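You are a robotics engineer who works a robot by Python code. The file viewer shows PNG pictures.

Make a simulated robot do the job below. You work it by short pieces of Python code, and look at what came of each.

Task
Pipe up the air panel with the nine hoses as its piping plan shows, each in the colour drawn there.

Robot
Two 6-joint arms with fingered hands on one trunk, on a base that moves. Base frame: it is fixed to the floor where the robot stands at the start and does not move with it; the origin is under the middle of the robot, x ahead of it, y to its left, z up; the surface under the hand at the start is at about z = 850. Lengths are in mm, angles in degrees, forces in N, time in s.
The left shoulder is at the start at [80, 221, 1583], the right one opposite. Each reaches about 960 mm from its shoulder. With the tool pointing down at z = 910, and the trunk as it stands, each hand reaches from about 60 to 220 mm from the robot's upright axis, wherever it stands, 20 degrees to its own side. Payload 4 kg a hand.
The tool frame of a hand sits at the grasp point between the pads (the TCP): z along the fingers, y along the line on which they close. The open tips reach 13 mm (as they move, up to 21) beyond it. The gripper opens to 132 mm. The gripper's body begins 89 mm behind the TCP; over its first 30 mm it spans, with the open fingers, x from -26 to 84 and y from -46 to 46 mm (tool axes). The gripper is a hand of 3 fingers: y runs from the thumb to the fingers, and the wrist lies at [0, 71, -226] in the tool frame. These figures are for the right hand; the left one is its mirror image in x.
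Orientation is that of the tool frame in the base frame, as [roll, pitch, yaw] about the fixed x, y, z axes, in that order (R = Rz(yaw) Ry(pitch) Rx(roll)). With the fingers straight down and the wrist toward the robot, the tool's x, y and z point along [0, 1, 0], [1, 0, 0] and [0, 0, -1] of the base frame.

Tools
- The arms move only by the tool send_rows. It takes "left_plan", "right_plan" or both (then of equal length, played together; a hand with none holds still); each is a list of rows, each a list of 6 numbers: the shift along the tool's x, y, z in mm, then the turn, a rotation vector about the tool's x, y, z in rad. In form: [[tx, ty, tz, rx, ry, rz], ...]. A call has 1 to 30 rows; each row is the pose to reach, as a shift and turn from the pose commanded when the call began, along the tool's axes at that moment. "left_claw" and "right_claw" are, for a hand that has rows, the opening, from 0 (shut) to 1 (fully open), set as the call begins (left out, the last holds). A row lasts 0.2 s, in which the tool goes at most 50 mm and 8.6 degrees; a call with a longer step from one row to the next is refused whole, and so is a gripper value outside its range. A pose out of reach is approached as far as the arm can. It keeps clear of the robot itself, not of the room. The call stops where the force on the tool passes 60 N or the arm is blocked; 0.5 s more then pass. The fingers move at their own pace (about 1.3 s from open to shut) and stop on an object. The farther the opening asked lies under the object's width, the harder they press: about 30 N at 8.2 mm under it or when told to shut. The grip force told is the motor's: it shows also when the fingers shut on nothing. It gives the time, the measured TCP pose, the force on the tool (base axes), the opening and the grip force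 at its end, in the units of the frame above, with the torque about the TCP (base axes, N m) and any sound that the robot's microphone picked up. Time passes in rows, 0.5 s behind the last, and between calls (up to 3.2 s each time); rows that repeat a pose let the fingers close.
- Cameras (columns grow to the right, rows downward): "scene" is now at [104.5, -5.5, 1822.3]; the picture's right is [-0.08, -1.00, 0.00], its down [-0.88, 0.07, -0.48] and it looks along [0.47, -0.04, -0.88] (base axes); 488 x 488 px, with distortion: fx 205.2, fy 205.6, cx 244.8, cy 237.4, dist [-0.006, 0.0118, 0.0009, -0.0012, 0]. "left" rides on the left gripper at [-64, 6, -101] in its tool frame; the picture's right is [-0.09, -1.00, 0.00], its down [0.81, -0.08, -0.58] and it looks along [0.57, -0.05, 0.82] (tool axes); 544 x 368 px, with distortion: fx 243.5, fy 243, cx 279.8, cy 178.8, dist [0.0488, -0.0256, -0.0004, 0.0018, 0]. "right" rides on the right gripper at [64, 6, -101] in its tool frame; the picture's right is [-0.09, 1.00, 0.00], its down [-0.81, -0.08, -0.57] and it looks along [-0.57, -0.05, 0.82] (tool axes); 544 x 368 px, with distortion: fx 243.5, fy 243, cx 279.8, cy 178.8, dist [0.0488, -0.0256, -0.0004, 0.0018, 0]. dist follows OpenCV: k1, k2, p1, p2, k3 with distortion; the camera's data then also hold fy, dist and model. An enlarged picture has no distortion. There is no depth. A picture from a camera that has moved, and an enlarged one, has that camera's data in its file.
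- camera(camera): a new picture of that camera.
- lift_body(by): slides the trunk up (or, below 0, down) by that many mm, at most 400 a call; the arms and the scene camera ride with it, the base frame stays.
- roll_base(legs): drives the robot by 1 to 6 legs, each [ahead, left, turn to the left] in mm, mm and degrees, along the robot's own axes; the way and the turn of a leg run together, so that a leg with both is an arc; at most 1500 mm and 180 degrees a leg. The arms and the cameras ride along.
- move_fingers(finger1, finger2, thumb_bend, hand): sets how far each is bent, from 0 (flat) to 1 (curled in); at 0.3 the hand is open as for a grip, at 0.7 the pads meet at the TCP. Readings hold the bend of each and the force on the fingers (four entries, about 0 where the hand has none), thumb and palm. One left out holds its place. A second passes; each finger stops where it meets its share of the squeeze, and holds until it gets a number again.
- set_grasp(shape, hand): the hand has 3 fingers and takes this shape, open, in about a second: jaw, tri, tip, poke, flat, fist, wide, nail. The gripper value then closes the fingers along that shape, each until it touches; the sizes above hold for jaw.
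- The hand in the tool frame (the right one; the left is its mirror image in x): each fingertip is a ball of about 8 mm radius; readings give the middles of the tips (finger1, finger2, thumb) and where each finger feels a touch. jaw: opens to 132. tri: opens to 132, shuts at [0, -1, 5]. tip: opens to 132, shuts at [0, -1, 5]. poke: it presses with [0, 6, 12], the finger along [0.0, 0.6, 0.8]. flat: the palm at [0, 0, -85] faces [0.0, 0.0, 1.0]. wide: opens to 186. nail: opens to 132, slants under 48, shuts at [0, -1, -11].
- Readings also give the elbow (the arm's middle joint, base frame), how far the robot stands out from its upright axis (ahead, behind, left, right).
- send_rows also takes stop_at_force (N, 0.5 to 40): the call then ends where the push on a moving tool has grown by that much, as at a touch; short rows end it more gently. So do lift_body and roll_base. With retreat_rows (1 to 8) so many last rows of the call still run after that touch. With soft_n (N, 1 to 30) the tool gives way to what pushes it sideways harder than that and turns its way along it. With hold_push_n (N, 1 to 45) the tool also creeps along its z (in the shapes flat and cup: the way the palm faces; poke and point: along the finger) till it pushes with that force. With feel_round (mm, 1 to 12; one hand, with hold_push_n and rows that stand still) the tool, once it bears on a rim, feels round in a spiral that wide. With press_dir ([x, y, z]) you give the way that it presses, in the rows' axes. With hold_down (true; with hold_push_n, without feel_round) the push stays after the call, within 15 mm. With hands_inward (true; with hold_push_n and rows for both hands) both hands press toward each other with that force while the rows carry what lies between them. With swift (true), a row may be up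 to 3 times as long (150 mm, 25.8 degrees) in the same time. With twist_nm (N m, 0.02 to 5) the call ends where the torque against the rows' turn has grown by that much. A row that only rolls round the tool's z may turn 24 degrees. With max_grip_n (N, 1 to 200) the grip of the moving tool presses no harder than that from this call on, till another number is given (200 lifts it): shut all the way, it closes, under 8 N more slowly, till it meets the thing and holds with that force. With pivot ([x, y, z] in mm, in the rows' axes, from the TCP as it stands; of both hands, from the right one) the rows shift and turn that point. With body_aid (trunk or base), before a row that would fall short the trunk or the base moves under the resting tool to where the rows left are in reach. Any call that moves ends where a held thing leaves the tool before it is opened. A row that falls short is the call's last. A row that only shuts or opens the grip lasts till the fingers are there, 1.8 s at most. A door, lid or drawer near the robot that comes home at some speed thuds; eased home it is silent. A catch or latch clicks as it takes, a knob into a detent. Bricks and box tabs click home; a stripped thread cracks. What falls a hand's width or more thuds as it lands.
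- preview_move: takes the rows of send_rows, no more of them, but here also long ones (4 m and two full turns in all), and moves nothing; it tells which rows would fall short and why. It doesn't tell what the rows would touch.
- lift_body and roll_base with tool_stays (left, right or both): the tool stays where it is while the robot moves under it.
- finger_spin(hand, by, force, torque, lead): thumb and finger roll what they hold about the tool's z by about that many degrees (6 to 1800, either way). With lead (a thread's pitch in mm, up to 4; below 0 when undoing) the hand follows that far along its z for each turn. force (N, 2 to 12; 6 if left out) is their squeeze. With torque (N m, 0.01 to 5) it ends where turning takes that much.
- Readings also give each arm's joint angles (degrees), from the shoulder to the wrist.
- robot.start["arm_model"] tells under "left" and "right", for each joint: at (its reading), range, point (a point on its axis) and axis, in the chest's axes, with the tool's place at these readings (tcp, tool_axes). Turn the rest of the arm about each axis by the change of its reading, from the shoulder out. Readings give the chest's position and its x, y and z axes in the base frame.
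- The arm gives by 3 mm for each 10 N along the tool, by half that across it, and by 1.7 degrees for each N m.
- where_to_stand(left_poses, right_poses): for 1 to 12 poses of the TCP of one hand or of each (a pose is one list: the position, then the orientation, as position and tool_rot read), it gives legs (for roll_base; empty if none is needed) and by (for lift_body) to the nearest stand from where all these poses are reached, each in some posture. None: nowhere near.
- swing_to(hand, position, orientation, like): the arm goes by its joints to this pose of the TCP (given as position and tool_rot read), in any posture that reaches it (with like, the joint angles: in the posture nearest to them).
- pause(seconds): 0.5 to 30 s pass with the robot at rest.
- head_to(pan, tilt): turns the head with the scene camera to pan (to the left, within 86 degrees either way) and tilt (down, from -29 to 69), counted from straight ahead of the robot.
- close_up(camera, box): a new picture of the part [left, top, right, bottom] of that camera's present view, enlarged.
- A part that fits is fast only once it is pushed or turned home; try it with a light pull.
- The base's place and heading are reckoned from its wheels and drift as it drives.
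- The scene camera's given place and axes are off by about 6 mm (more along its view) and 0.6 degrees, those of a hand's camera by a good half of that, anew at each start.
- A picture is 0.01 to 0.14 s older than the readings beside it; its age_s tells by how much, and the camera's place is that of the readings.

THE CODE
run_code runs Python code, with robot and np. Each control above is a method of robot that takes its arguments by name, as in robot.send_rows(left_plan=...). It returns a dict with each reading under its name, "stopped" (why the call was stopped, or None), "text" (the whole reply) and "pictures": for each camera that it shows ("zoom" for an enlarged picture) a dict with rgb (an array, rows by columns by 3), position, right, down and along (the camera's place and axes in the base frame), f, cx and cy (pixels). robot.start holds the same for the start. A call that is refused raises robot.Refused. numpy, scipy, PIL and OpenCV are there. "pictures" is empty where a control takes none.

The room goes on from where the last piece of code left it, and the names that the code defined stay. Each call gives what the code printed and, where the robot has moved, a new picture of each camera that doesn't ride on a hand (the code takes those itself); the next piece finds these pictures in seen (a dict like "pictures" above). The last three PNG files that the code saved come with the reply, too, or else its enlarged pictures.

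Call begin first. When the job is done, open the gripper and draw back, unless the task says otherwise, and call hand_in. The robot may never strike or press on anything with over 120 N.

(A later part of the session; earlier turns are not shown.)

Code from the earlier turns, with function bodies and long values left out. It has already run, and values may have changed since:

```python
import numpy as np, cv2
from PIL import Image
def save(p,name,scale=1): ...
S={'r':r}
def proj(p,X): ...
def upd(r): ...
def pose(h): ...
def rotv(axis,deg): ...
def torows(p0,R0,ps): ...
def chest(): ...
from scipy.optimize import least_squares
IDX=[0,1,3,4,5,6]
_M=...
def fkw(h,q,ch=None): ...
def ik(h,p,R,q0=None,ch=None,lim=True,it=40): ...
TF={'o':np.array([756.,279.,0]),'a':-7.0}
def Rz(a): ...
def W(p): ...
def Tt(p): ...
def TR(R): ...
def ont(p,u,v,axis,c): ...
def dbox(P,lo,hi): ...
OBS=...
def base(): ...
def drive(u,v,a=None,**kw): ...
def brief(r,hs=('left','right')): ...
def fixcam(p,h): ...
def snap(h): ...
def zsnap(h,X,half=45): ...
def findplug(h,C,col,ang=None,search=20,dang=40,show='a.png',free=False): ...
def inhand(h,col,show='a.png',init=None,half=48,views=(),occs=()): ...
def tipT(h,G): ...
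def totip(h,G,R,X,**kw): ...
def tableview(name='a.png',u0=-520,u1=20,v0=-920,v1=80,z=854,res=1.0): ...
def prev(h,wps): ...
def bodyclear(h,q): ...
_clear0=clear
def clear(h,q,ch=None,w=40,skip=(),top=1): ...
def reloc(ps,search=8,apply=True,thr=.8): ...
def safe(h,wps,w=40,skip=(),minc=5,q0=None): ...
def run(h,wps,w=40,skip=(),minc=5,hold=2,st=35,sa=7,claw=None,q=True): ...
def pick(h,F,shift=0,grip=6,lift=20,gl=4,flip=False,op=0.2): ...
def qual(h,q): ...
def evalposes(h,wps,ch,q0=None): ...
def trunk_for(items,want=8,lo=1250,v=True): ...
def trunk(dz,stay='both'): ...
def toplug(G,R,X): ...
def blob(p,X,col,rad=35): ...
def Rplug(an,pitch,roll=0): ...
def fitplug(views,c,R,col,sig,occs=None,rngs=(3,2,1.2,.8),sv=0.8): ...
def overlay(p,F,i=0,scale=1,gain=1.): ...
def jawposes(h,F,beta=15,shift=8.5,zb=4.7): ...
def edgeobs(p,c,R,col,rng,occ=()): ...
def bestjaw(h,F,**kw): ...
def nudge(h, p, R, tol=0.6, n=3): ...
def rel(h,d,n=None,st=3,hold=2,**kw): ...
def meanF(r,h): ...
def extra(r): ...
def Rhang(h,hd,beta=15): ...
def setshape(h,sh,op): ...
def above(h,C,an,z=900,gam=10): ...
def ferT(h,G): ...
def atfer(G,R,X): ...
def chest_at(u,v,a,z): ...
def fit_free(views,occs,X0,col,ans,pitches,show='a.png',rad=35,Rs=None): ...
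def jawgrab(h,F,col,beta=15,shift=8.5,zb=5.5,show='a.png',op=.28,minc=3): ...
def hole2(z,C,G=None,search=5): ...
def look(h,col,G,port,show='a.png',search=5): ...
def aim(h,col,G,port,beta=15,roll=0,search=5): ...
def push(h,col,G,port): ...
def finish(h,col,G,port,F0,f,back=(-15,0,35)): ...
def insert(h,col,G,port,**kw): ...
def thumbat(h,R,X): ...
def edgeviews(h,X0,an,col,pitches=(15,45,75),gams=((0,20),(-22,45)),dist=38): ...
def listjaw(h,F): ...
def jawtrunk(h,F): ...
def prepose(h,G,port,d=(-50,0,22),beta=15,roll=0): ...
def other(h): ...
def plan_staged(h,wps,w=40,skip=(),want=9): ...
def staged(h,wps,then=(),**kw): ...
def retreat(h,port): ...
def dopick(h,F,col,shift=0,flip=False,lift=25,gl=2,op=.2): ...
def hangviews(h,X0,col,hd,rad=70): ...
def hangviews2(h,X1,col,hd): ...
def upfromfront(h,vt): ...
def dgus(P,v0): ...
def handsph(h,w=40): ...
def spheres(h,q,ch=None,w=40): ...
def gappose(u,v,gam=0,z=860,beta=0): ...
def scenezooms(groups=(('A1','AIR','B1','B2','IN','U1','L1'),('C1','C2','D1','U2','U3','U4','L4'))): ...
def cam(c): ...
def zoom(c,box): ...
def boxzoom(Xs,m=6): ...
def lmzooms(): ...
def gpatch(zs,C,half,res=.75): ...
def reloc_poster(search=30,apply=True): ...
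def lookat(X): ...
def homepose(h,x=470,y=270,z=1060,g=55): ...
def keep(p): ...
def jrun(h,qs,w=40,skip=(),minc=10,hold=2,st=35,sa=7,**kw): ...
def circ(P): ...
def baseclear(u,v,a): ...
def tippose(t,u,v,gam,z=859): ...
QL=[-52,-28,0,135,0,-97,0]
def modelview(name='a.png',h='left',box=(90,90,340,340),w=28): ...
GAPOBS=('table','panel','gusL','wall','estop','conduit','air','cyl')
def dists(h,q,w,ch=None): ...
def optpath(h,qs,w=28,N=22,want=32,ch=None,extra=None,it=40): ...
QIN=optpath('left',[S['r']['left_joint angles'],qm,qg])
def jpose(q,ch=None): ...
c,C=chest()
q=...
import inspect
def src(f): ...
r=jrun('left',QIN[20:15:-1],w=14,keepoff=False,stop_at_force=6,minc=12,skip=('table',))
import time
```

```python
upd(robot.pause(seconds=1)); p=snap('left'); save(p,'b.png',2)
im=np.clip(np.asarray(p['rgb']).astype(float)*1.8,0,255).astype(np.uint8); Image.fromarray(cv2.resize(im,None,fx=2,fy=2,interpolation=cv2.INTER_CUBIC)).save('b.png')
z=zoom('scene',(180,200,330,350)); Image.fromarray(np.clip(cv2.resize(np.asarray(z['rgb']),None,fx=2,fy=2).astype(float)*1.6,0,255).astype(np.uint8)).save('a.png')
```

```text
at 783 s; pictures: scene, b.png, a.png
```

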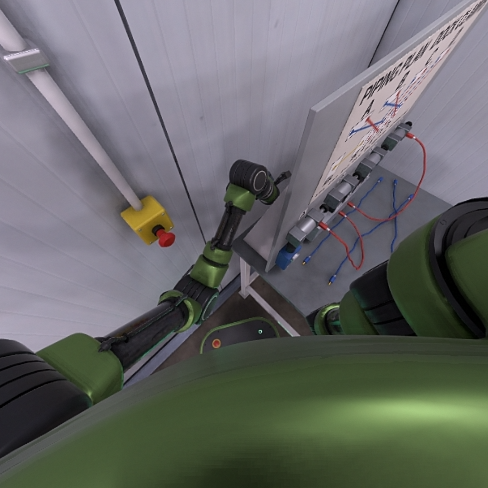

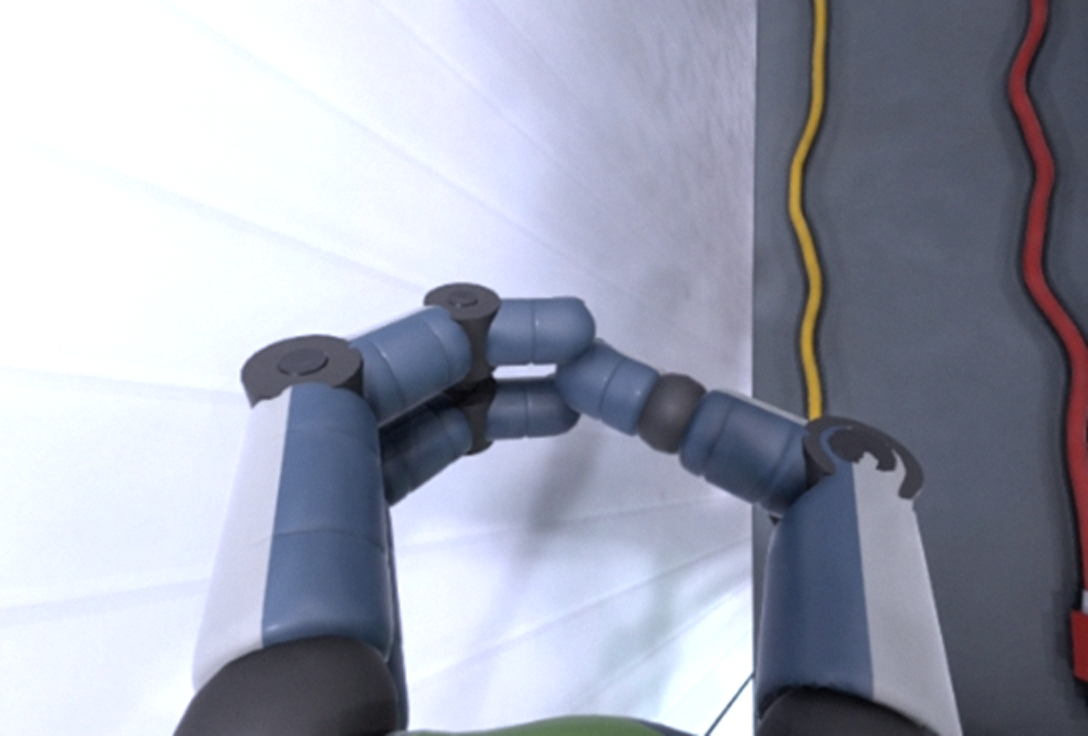

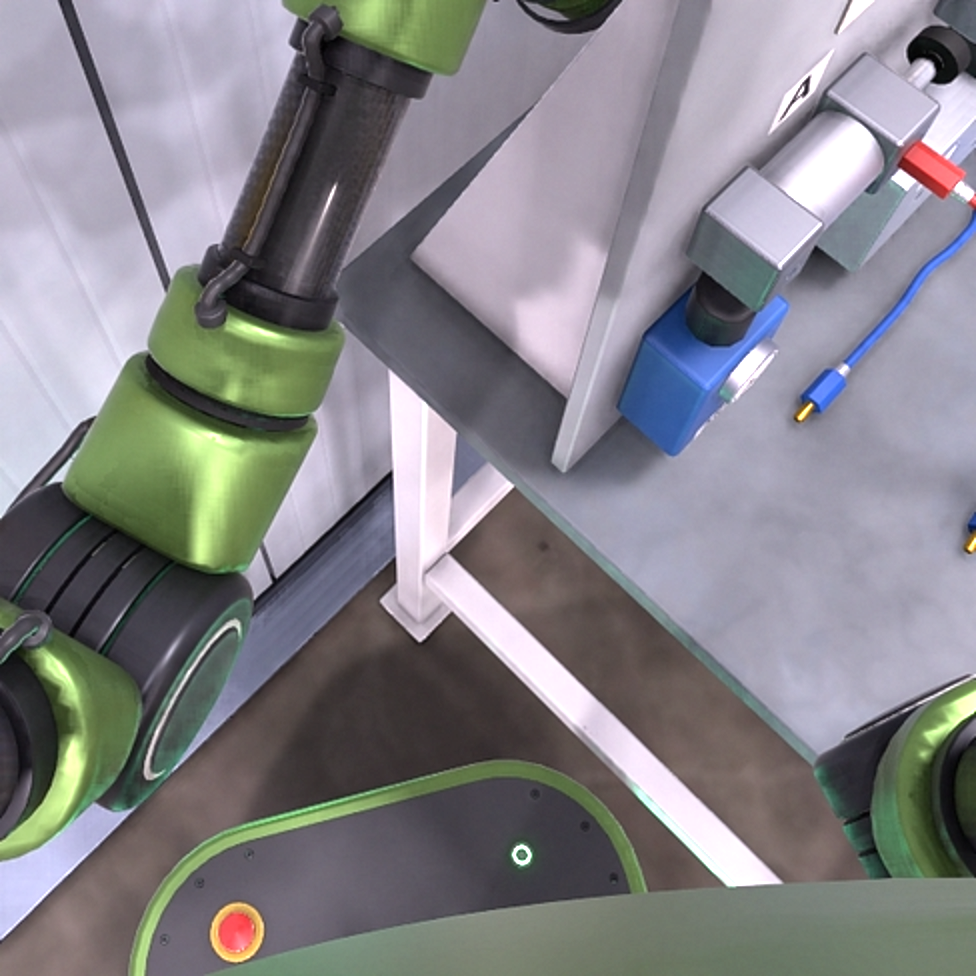

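```python
def bright(p,name,g=1.8,s=2):
    im=np.clip(np.asarray(p['rgb']).astype(float)*g,0,255).astype(np.uint8); Image.fromarray(cv2.resize(im,None,fx=s,fy=s,interpolation=cv2.INTER_CUBIC)).save(name)
p=snap('left'); print(Tt(p['position']),np.array(p['along'])@Rz(TF['a']))
for uv in[(375,0),(375,100),(375,300),(410,0),(410,200),(515,0),(515,150),(540,330)]: print(uv,ont(p,*uv,2,853))
tp,tR=pose('left'); print(TR(tR))
for b in(-15,-30,-45):
    R=tR@rotv([0,1,0],b); q,e=ik('left',tp,R); print(b,TR(R)[:,2],np.round(q),round(e,1),clear('left',q,w=14))
```

```text
[ 119.3 -165.5 1170.9] [ 0.6 -0.2 -0.8]
(375, 0) [ 201.1 -487.5  853. ]
(375, 100) [ 198.8 -333.8  853. ]
(375, 300) [198.3 -83.4 853. ]
(410, 0) [ 157.  -463.9  853. ]
(410, 200) [ 159.7 -200.   853. ]
(515, 0) [  58.5 -413.   853. ]
(515, 150) [  70.  -249.5  853. ]
(540, 330) [ 64.1 -89.9 853. ]
[[ 0.4  0.8  0.4]
 [ 0.7  0.  -0.7]
 [-0.6  0.6 -0.6]]
-15 [ 0.3 -0.9 -0.4] [-37.  21.   0. 101.  30. -86.  36.] 0.0 (32, 'wall', 'finger')
-30 [ 0.2 -1.  -0.2] [-32.  18.   0.  98.  43. -78.  18.] 0.0 (5, 'wall', 'wrist')
-45 [ 0. -1.  0.] [-28.  17.   0.  91.  59. -75.  -3.] 0.0 (-29, 'wall', 'wrist')
at 783 s; pictures: none, as the robot has not moved
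```

```python
def campose(q,ch=None,h='left'):
    p_,R_,_=fkw(h,q,ch); s=1 if h=='left' else -1
    return Tt(p_+R_@np.array([-64*s,6,-101])),TR(R_)@np.array([.57*s,-.05,.82])
def optpose(obj,q0,w=14,want=28,ch=None,h='left'):
    rng=_M[h]['rng'][IDX]
    def full(x): q=np.zeros(7); q[IDX]=x; return q
    def f(x):
        q=full(x); D=dists(h,q,w,ch); hin=np.maximum(want-D,0)
        return np.r_[np.sqrt((hin**2).sum(1)+1e-6)*2,np.maximum(6-np.minimum(x-rng[:,0],rng[:,1]-x),0)*6,max(0,15-abs(x[4]))*3,max(0,8-bodyclear(h,q))*3,obj(q),(x-np.array(q0)[IDX])*.03]
    s=least_squares(f,np.array(q0,float)[IDX],diff_step=None,max_nfev=80); q=full(s.x); return q
q0=np.array(S['r']['left_joint angles'],float)
def obj(q):
    c,a=campose(q); d=np.array([170,-560,850])-c; d/=np.linalg.norm(d); return (a-d)*40
q1=optpose(obj,q0); print(np.round(q1),campose(q1),jpose(q1)[0],clear('left',q1,w=14),[clear('left',q0+(q1-q0)*f,w=14)[0] for f in np.linspace(0,1,8)])
```

```text
[-41.  36.   0.  93.  50. -75.  55.] (array([ 100.2, -209. , 1300.6]), array([ 0.1, -0.6, -0.8])) [ 115.1 -285.8 1210. ] (28, 'panel', 'finger') [33, 37, 41, 46, 44, 42, 35, 28]
at 783 s; pictures: none, as the robot has not moved
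```

```python
q1=q0+(q1-q0)*.9
r=jrun('left',[q1],w=14,stop_at_force=5,minc=15); p=snap('left'); bright(p,'b.png',1.5)
```

```text
jrun left 6 (33, 'panel', 'finger')
left T [ 124.  -280.2 1191.6] F [-0.2  0.2  0.4] w 0.0 g 6.4 q [-41  35   0  94  47 -78  55]
  stopped: None ['left_mean force: [-0.24, 0.35, -0.54]', 'right_mean force: [-0.12, 0.19, 0.03]']
at 791 s; pictures: scene, b.png
```

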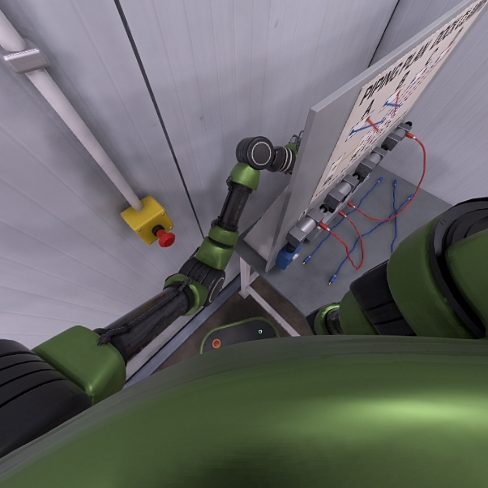

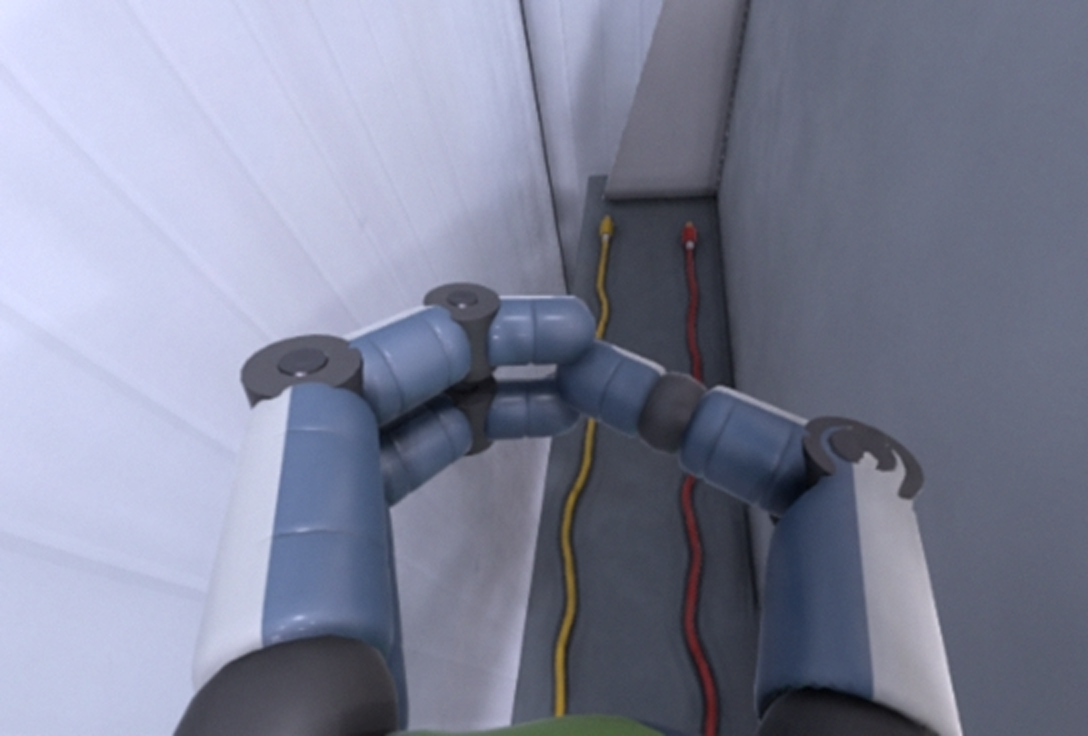

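```python
r=jrun('left',[q0]+list(QIN[13::-1]),w=14,keepoff=False,stop_at_force=6,minc=15)
print(S['r']['text'])
print(S['r'].keys())
```

```text
jrun left 31 (25, 'gusL', 'cam')
left T [ 32.2 129.1 896. ] F [ 0.1 -0.2  0.1] w 0.0 g 6.1 q [-54 -28   0 135   0 -96   2]
  stopped: None ['left_mean force: [-0.12, -0.39, -0.03]', 'right_mean force: [-0.02, -0.12, -0.24]']
time_s: 822.3
left_position: [803.1, 384.1, 896.0]
left_tool_rot: [129.6, -0.1, -1.1]
left_ft_force: [0.1, -0.2, 0.1]
left_mean force: [-0.12, -0.39, -0.03]
left_wrist_torque: [-0.01, 0.03, -0.01]
left_grip_width: 0.0
left_grasp_force: 6.1
left_shape: nail
left_bend: [0.76, 0.76, 0.61]
left_finger forces: [0.1, 0.0, 0.1, 0.1, 0.0, 0.0]
left_fingertips: [[-12.0, 3.7, -11.6], [11.4, 4.0, -11.5], [0.6, -4.3, -13.2]]
left_joint angles: [-53.6, -28.2, 0.0, 134.7, -0.5, -96.1, 1.7]
left_elbow: [823.8, 853.0, 1032.1]
right_position: [245.8, -154.3, 1027.3]
right_tool_rot: [90.2, -0.1, -29.0]
right_ft_force: [0.1, 0.7, -0.7]
right_mean force: [-0.02, -0.12, -0.24]
right_wrist_torque: [0.0, -0.02, 0.02]
right_grip_width: 33.8
right_grasp_force: 0.1
right_shape: jaw
right_bend: [0.61, 0.6, 0.6]
right_finger forces: [0.1, 0.1, 0.1, 0.1, 0.0, 0.1]
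right_fingertips: [[12.2, 24.3, 4.1], [-12.0, 23.3, 5.4], [0.2, -24.9, 4.0]]
right_joint angles: [80.0, -0.2, 0.0, 111.9, 0.3, -61.8, -0.3]
right_elbow: [517.5, 334.4, 1008.4]
left joints allow a turn about the tool's z of: [170.0, -160.0]
trunk travel left (down, up): [-635.0, 205.0]
robot x, y, heading: [612.5, 589.1, -39.3]
stands out: [302.0, 290.0, 415.0, 826.0]
chest position: [612.7, 586.4, 1381.4]
chest axes: [[0.7749, -0.6321, -0.0005], [0.6321, 0.7749, 0.0007], [-0.0001, -0.0009, 1.0]]
head pan, tilt: [-13.8, 62.0]
dict_keys(['stopped', 'text', 'time_s', 'left_position', 'left_tool_rot', 'left_ft_force', 'left_mean force', 'left_wrist_torque', 'left_grip_width', 'left_grasp_force', 'left_shape', 'left_bend', 'left_finger forces', 'left_fingertips', 'left_joint angles', 'left_elbow', 'right_position', 'right_tool_rot', 'right_ft_force', 'right_mean force', 'right_wrist_torque', 'right_grip_width', 'right_grasp_force', 'right_shape', 'right_bend', 'right_finger forces', 'right_fingertips', 'right_joint angles', 'right_elbow', "left joints allow a turn about the tool's z of", 'trunk travel left (down, up)', 'robot x, y, heading', 'stands out', 'chest position', 'chest axes', 'head pan, tilt', 'pictures'])
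at 822 s; pictures: scene
```

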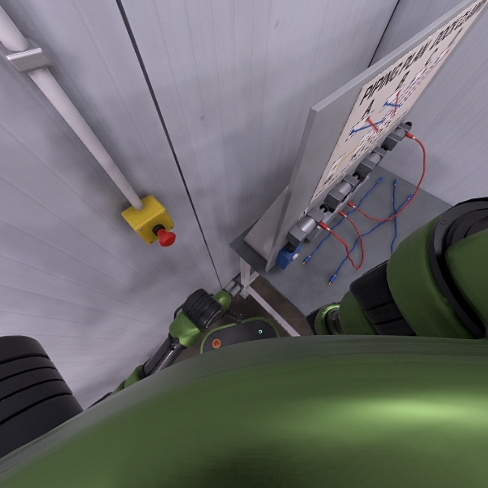

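```python
print(OBS.keys(),GAPOBS); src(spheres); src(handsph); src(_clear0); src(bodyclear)
q0=np.array(S['r']['left_joint angles'],float)
def obj(q):
    c,a=campose(q); d=np.array([230,-400,100])-c; d/=np.linalg.norm(d); return np.r_[(a-d)*40,(c[2]-720)*.2,(c[1]-180)*.1]
q1=optpose(obj,q0,want=40); print(np.round(q1),campose(q1),jpose(q1)[0],clear('left',q1,w=14),[clear('left',q0+(q1-q0)*f,w=14) for f in np.linspace(0,1,8)])
print(robot.start['arm_model']['left'])
```

```text
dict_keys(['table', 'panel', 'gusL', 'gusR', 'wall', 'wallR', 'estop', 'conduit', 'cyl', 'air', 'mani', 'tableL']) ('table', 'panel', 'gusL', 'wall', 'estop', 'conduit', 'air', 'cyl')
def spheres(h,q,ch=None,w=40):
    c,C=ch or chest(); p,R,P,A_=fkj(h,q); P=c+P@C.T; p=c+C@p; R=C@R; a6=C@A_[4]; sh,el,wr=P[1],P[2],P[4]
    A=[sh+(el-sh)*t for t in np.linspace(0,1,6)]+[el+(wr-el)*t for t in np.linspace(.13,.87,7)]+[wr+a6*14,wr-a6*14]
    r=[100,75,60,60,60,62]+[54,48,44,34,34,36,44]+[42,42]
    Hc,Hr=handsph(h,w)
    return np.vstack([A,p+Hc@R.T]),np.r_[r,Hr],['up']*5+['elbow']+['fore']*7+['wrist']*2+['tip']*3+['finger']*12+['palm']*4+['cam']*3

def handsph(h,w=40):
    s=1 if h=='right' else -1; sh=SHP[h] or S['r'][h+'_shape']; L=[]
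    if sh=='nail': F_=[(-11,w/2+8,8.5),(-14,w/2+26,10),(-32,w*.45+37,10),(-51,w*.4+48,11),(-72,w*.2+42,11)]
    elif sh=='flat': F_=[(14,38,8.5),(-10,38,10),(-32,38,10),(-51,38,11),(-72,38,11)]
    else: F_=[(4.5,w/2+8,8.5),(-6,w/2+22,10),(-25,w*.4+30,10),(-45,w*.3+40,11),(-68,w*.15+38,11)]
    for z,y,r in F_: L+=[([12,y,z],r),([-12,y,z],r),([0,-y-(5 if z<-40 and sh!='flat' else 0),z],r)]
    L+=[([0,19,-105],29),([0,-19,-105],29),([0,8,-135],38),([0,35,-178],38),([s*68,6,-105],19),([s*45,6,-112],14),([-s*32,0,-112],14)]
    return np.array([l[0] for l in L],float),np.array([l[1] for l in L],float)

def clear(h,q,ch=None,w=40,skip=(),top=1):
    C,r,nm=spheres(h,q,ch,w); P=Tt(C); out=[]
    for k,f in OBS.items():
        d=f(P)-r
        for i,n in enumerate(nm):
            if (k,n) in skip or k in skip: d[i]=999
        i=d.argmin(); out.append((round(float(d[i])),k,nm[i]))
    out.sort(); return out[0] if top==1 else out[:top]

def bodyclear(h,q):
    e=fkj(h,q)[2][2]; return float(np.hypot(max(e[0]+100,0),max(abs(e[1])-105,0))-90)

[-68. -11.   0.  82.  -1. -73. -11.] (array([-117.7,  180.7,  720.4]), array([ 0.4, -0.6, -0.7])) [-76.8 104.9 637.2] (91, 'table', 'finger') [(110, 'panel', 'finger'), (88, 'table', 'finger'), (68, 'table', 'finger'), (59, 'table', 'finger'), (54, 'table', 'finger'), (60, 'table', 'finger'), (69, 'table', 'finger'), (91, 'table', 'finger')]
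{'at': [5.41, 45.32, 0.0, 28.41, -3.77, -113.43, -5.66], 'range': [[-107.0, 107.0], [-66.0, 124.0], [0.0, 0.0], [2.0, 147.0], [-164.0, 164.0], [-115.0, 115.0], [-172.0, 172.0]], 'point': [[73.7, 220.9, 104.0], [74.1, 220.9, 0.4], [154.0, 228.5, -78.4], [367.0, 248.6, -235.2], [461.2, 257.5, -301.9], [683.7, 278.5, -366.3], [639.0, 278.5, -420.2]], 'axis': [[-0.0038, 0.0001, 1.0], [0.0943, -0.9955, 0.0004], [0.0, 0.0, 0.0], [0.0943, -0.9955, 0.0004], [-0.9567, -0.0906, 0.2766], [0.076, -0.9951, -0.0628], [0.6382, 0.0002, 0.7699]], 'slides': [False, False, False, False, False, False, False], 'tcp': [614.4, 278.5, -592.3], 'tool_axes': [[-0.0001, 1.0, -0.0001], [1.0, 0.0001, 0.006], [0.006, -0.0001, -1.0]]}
at 822 s; pictures: none, as the robot has not moved
```

```python
r=jrun('left',[q1],w=14,stop_at_force=6,minc=15); p=snap('left'); bright(p,'b.png',2.0)
```

```text
jrun left 9 (54, 'table', 'finger')
left T [-73.4 103.6 636.8] F [-0.7  0.  -0.3] w 0.0 g 6.3 q [-68 -11   0  82  -1 -74 -11]
  stopped: None ['left_mean force: [-0.19, -0.39, -0.16]', 'right_mean force: [-0.03, 0.15, 0.04]']
at 834 s; pictures: scene, b.png
```

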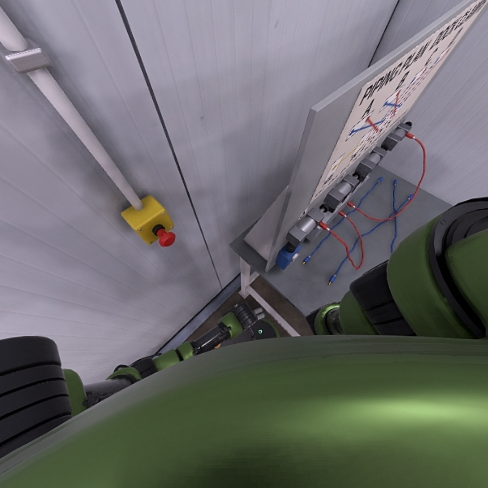

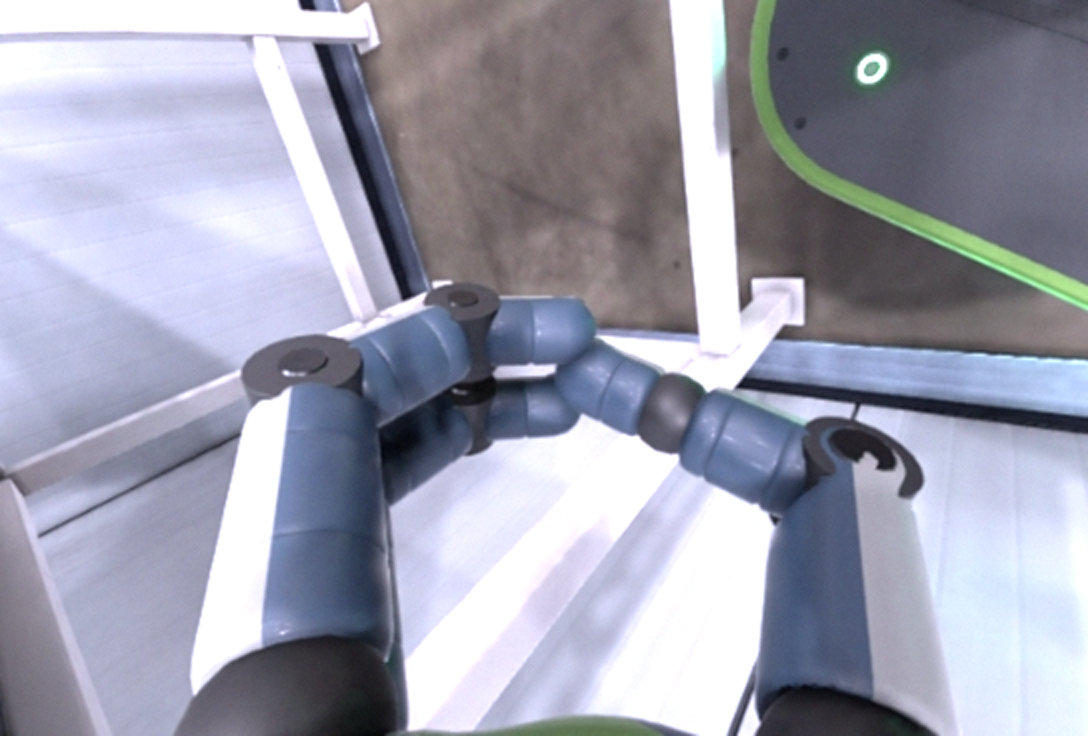

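```python
setshape('left','nail',.8); upd(robot.pause(seconds=1)); p=snap('left'); bright(p,'b.png',1.3)
z=zsnap('left',W([220,-400,50]),450); bright(z,'a.png',1.3)
```

```text
Traceback (most recent call last):
  File "code38", line 6, in zsnap
    p=snap(h); z=zoomat(h,X,half,p); return fixcam(z,h)
                 ~~~~~~^^^^^^^^^^^^
  File "code30", line 18, in zoomat
    return zoom(c,[u-hw,v-half,u+hw,v+half])
  File "code109", line 5, in zoom
    p=_zoom0(c,box); return corr(p,CC['scene']) if c=='scene' else p
  File "code7", line 45, in zoom
    def zoom(c,box): return robot.close_up(camera=c,box=[int(round(b)) for b in box])['pictures']['zoom']
                            ~~~~~~~~~~~~~~^^^^^^^^^^^^^^^^^^^^^^^^^^^^^^^^^^^^^^^^^^^
Refused: -786 is not a number from 0 to 544
at 837 s; pictures: scene, b.png
```

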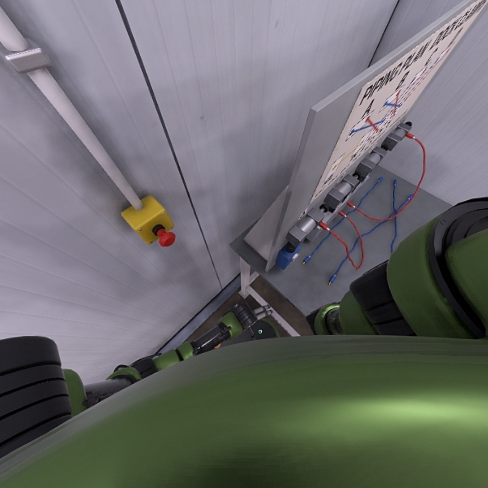

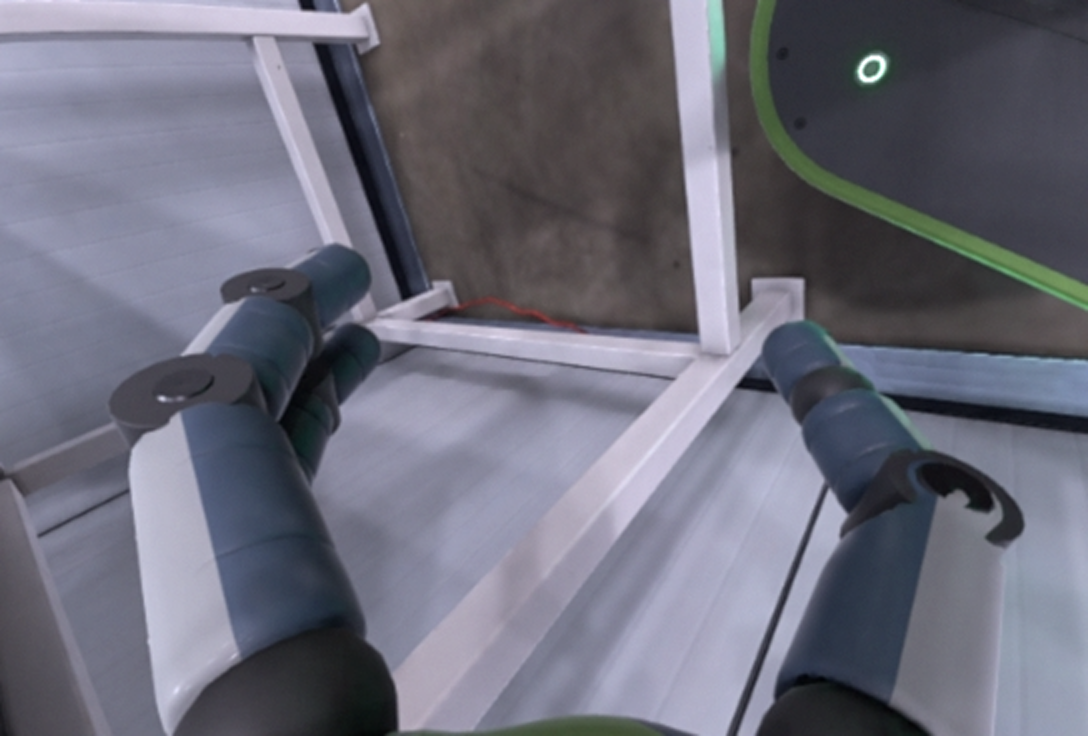

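```python
z=fixcam(zoom('left',[190,115,370,215]),'left'); bright(z,'a.png',1.4); UV1=keep(p); UZ1=keep(z)
for uv in[(220,158),(243,150),(265,157),(292,165)]: print(uv,ont(p,*uv,2,3))
print('feet',[ont(p,*uv,2,0) for uv in[(375,140),(402,140),(402,162),(216,141),(226,141),(229,152),(184,1),(190,22)]])
print('skirt',[ont(p,*uv,2,0) for uv in[(345,167),(420,173),(540,180)]])
```

```text
(220, 158) [ 208.5 -867.5    3. ]
(243, 150) [ 160.2 -672.7    3. ]
(265, 157) [ 189.9 -542.9    3. ]
(292, 165) [ 219.1 -403.3    3. ]
feet [array([118.1, -71.6,   0. ]), array([119. ,   2.3,   0. ]), array([186.2,   1.9,   0. ]), array([ 117.1, -859.7,    0. ]), array([ 117.3, -780.6,    0. ]), array([ 174.1, -783.1,    0. ]), array([-448.7, -778.2,    0. ]), array([-378.9, -780.2,    0. ])]
skirt [array([ 214.1, -177. ,    0. ]), array([217.9,  48.1,   0. ]), array([215.4, 282.2,   0. ])]
at 837 s; pictures: a.png
```

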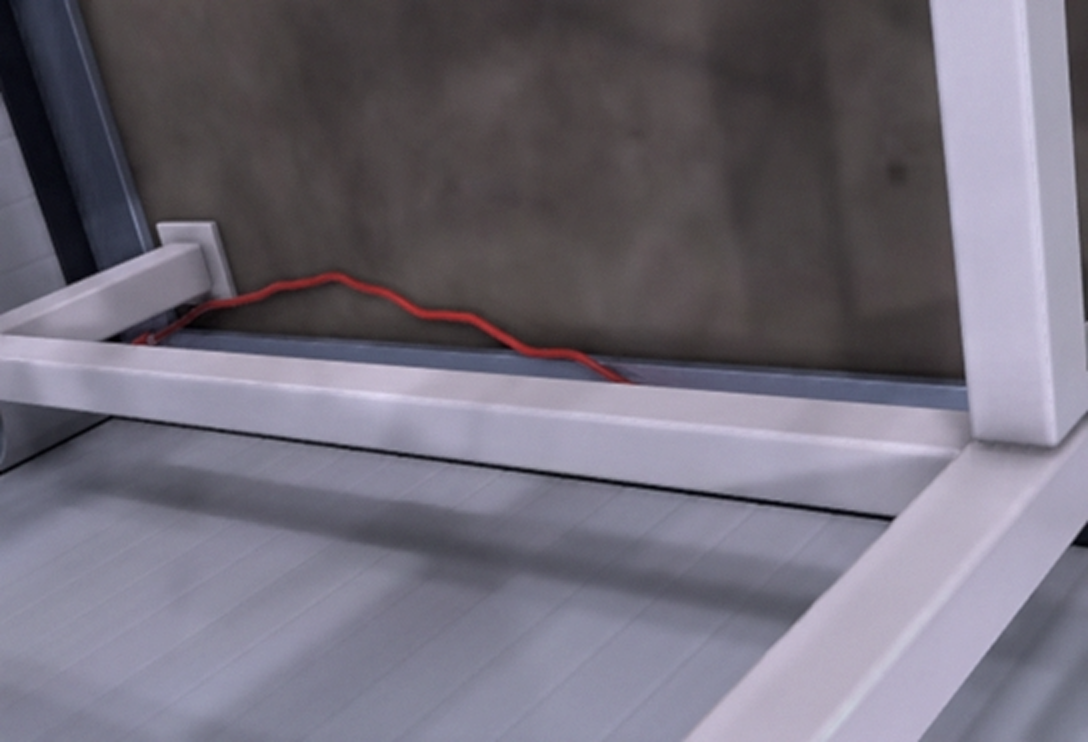

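```python
for uv in[(972,441),(1055,446)]: print('sidebar top',ont(z,uv[0]/2,uv[1]/2,0,132))
for uv in[(965,410),(500,373),(100,343)]: print('rear bar lower front',ont(z,uv[0]/2,uv[1]/2,0,132))
for uv in[(950,450),(500,415),(100,375)]: print('rear bar upper front',ont(z,uv[0]/2,uv[1]/2,0,132))
for uv in[(880,517),(500,462),(110,413)]: print('rear bar upper rear',ont(z,uv[0]/2,uv[1]/2,0,172))
q0=np.array(S['r']['left_joint angles'],float)
def obj(q):
    c,a=campose(q); d=np.array([230,-400,0])-c; d/=np.linalg.norm(d); return np.r_[(a-d)*40,(c[2]-520)*.2,(c[1]-120)*.1,(c[0]+20)*.05]
q1=optpose(obj,q0,want=40); print(np.round(q1),campose(q1),jpose(q1)[0],clear('left',q1,w=14),[clear('left',q0+(q1-q0)*f,w=14) for f in np.linspace(0,1,8)])
```

```text
sidebar top [132.  -51.8 230.9]
sidebar top [132.  -19.8 228.8]
rear bar lower front [132.  -66.3 203.5]
rear bar lower front [ 132.  -319.3  202.5]
rear bar lower front [ 132.  -669.7  204. ]
rear bar upper front [132.  -56.8 240.3]
rear bar upper front [ 132.  -281.3  248.9]
rear bar upper front [ 132.  -607.8  249.3]
rear bar upper rear [172.  -96.4 230.2]
rear bar upper rear [ 172.  -312.5  224.6]
rear bar upper rear [ 172.  -651.   225.3]
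[-60.  15.   0.  13. -22. -29.  -9.] (array([-52.4, 195.1, 561.8]), array([ 0.4, -0.7, -0.6])) [-12.3 109.4 488.5] (143, 'table', 'wrist') [(90, 'table', 'finger'), (111, 'table', 'finger'), (108, 'table', 'wrist'), (107, 'table', 'wrist'), (111, 'table', 'wrist'), (120, 'table', 'wrist'), (131, 'table', 'wrist'), (143, 'table', 'wrist')]
at 837 s; pictures: none, as the robot has not moved
```

```python
FR={'legRL':([130,-57,0],[174,-13,850]),'legFL':([-436,-57,0],[-392,-13,850]),'legRR':([130,-838,0],[174,-794,850]),'legFR':([-436,-838,0],[-392,-794,850]),
    'barL':([-414,-53,195],[152,-17,231]),'barR':([-414,-834,195],[152,-798,231]),'barB':([134,-816,195],[170,-35,231]),'apron':([-436,-838,760],[174,-13,850])}
for k,(lo,hi) in FR.items(): OBS[k]=(lambda lo,hi:(lambda P:dbox(P,lo,hi)))(lo,hi)
print([OBS['table'](np.array([[-100,-300,z]])) for z in(900,840,800,700,400)])
def obj(q):
    c,a=campose(q); d=np.array([230,-400,0])-c; d/=np.linalg.norm(d); return np.r_[(a-d)*40,(c[2]-600)*.2,(c[1]-140)*.1,(c[0]+210)*.1]
q1=optpose(obj,q0,want=40); print(np.round(q1),campose(q1),jpose(q1)[0],clear('left',q1,w=14),[clear('left',q0+(q1-q0)*f,w=100) for f in np.linspace(0,1,8)])
try: print(robot.preview_move(left_plan=torows(*pose('left'),[fkw('left',q1)[:2]]))['text'])
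except Exception as e: print(e)
```

```text
[array([50.]), array([-10.]), array([-20.]), array([80.]), array([380.])]
[-84.  15.   0.  24.  -1. -39.  15.] (array([-207.5,  144.5,  602.6]), array([ 0.5, -0.6, -0.7])) [-155.    72.8  522.3] (105, 'table', 'wrist') [(58, 'table', 'finger'), (71, 'table', 'finger'), (84, 'apron', 'finger'), (97, 'apron', 'finger'), (94, 'table', 'wrist'), (95, 'table', 'wrist'), (99, 'table', 'wrist'), (105, 'table', 'wrist')]
every row is in reach
left fingertips at the last pose, as now bent (base frame): [[582.0, 312.0, 557.0], [605.0, 304.0, 557.0], [624.0, 396.0, 478.0]]
at 837 s; pictures: scene
```

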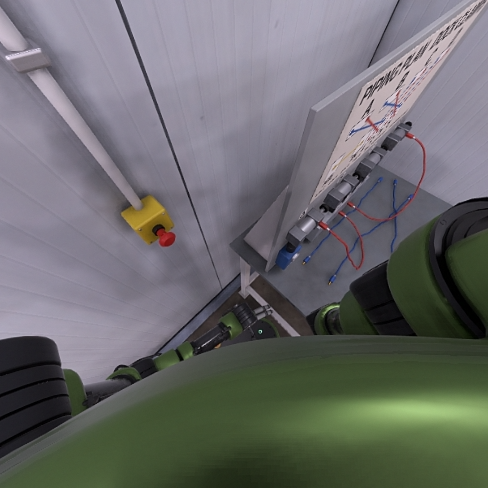

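```python
r=jrun('left',[q1],w=100,stop_at_force=6,minc=15); p=snap('left'); bright(p,'b.png',1.3)
c=proj(p,W([210,-520,20]))[0]; z=fixcam(zoom('left',[c[0]-90,c[1]-61,c[0]+90,c[1]+61]),'left'); bright(z,'a.png',1.6); UV2=keep(p); UZ2=keep(z)
```

```text
jrun left 8 (69, 'table', 'finger')
left T [-154.7   73.1  522.2] F [0.5 0.1 0.8] w 104.5 g 0.0 q [-84  15   0  25  -1 -39  16]
  stopped: None ['left_mean force: [0.01, 0.02, -0.06]', 'right_mean force: [0.39, 0.42, -0.16]']
at 843 s; pictures: scene, b.png, a.png
```

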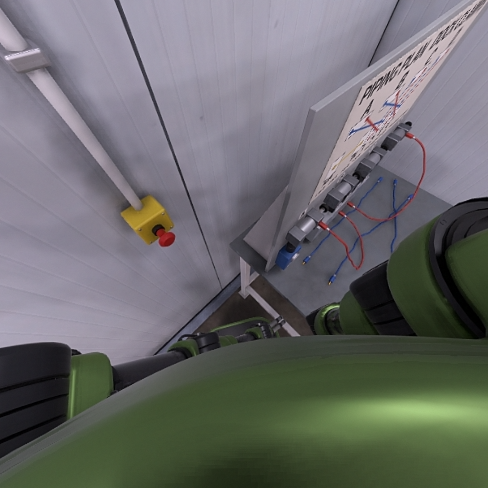

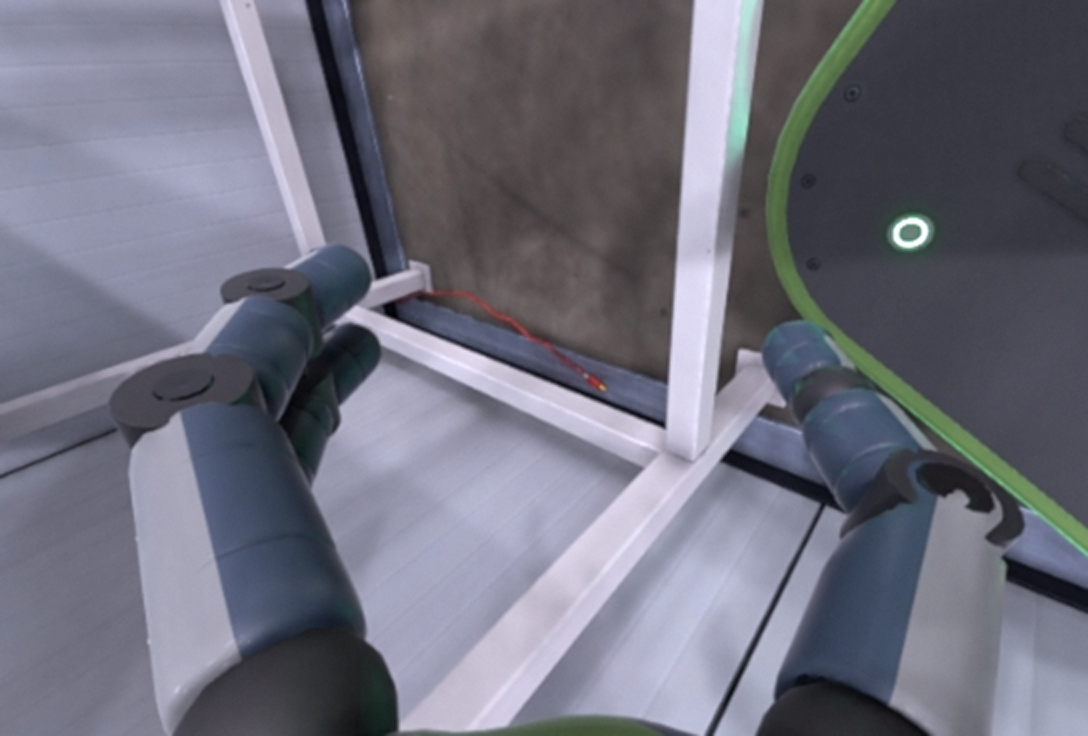

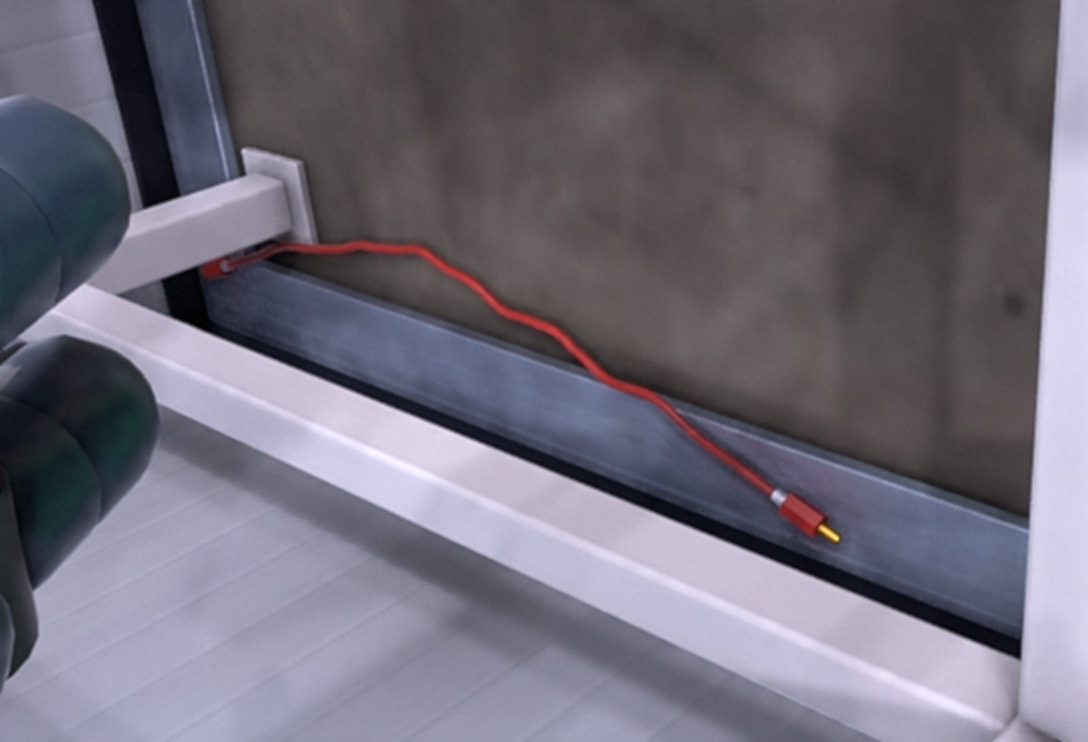

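```python
HP=[ont(z,a/2,b/2,2,zz) for a,b,zz in[(838,538,7),(801,514,7),(777,496,7),(700,441,3),(655,398,3),(608,381,3),(553,331,3),(500,310,3),(425,252,3),(355,246,3),(280,246,3),(218,268,7)]]
print(np.round(HP)); print('len',np.linalg.norm(np.diff(HP,axis=0),axis=1).sum())
print('wall foot',[ont(z,a/2,b/2,2,0) for a,b in[(1020,640),(700,505),(220,325)]],'top',[ont(z,a/2,b/2,0,265) for a,b in[(1020,655),(800,567)]])
print('strip',[ont(z,a/2,b/2,2,0) for a,b in[(1025,518),(500,340)]])
print('bar',[ont(z,a/2,b/2,0,136) for a,b in[(1015,660),(600,488),(1000,720),(600,540)]])
for uv in[(384,92),(388,130),(410,168),(540,277)]: 
    print([np.round(Rz(base()[2]).T@(ont(p,*uv,2,zz)-np.r_[base()[:2],0]))[:2].tolist() for zz in(150,200,250,300)])
print(base())
```

```text
[[ 264. -293.    7.]
 [ 257. -320.    7.]
 [ 250. -338.    7.]
 [ 234. -401.    3.]
 [ 213. -437.    3.]
 [ 213. -478.    3.]
 [ 189. -526.    3.]
 [ 186. -577.    3.]
 [ 159. -649.    3.]
 [ 171. -731.    3.]
 [ 192. -831.    3.]
 [ 229. -925.    7.]]
len 662.7862919800774
wall foot [array([ 291.4, -173.6,    0. ]), array([ 284.4, -407.6,    0. ]), array([ 291.6, -955.7,    0. ])] top [array([ 265. , -150.4,   43.3]), array([ 265. , -293.4,   43.4])]
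strip [array([ 211.7, -174.6,    0. ]), array([ 211.5, -584.5,   -0. ])]
bar [array([136. , -70.2, 199.7]), array([ 136. , -290.9,  196.7]), array([136. , -56.9, 233.5]), array([ 136. , -259.5,  229.6])]
[[213.0, -240.0], [196.0, -230.0], [179.0, -221.0], [162.0, -211.0]]
[[260.0, -191.0], [238.0, -187.0], [216.0, -182.0], [194.0, -178.0]]
[[290.0, -116.0], [265.0, -119.0], [239.0, -123.0], [214.0, -127.0]]
[[293.0, 137.0], [268.0, 105.0], [242.0, 74.0], [217.0, 43.0]]
[-184.7  306.   -31.4]
at 843 s; pictures: none, as the robot has not moved
```

```python
print(robot.start['stands out'],robot.start['left_elbow'],robot.start['left_position'])
r=jrun('left',[q0,[-60,-20,0,110,0,-85,0],QL],w=100,stop_at_force=6,minc=15)
upd(robot.head_to(pan=60,tilt=68)); upd(robot.pause(seconds=.5)); p=cam('scene'); c,C=chest()
def chestgrid(p,name,zs=(0,100)):
    c,C=chest(); im=cv2.resize(np.asarray(p['rgb']),None,fx=2,fy=2,interpolation=cv2.INTER_CUBIC)
    for zz,colr in zip(zs,((255,255,0),(0,255,255))):
        for rr in(100,):
            for s in(1,-1):
                L=c+(np.array([74,221*s,zz])+np.array([[np.cos(t),np.sin(t),0] for t in np.linspace(0,6.283,40)])*rr)@C.T
                if ((L-p['position'])@p['along']).min()>20: cv2.polylines(im,[np.round(proj(p,L)*2).astype(np.int32)],False,colr,1,cv2.LINE_AA)
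        for xx in(100,150):
            L=c+np.array([[xx,y,zz] for y in np.linspace(-120,160,20)])@C.T; cv2.polylines(im,[np.round(proj(p,L)*2).astype(np.int32)],False,colr,1,cv2.LINE_AA)
    Image.fromarray(im).save(name)
chestgrid(p,'a.png'); print(C.T@(p['position']-c))
```

```text
[750.0, 290.0, 321.0, 341.0] [372.8, 249.0, 1346.0] [621.5, 279.1, 985.5]
jrun left 18 (18, 'table', 'finger')
left T [ 33.2 129.9 897. ] F [0.2 0.4 0.2] w 104.5 g 0.0 q [-53 -28   0 135   0 -97   1]
  stopped: None ['left_mean force: [-0.2, 0.0, 0.31]', 'right_mean force: [-0.14, 0.04, -0.53]']
[ 56.1  44.1 231.2]
at 864 s; pictures: scene, a.png
```

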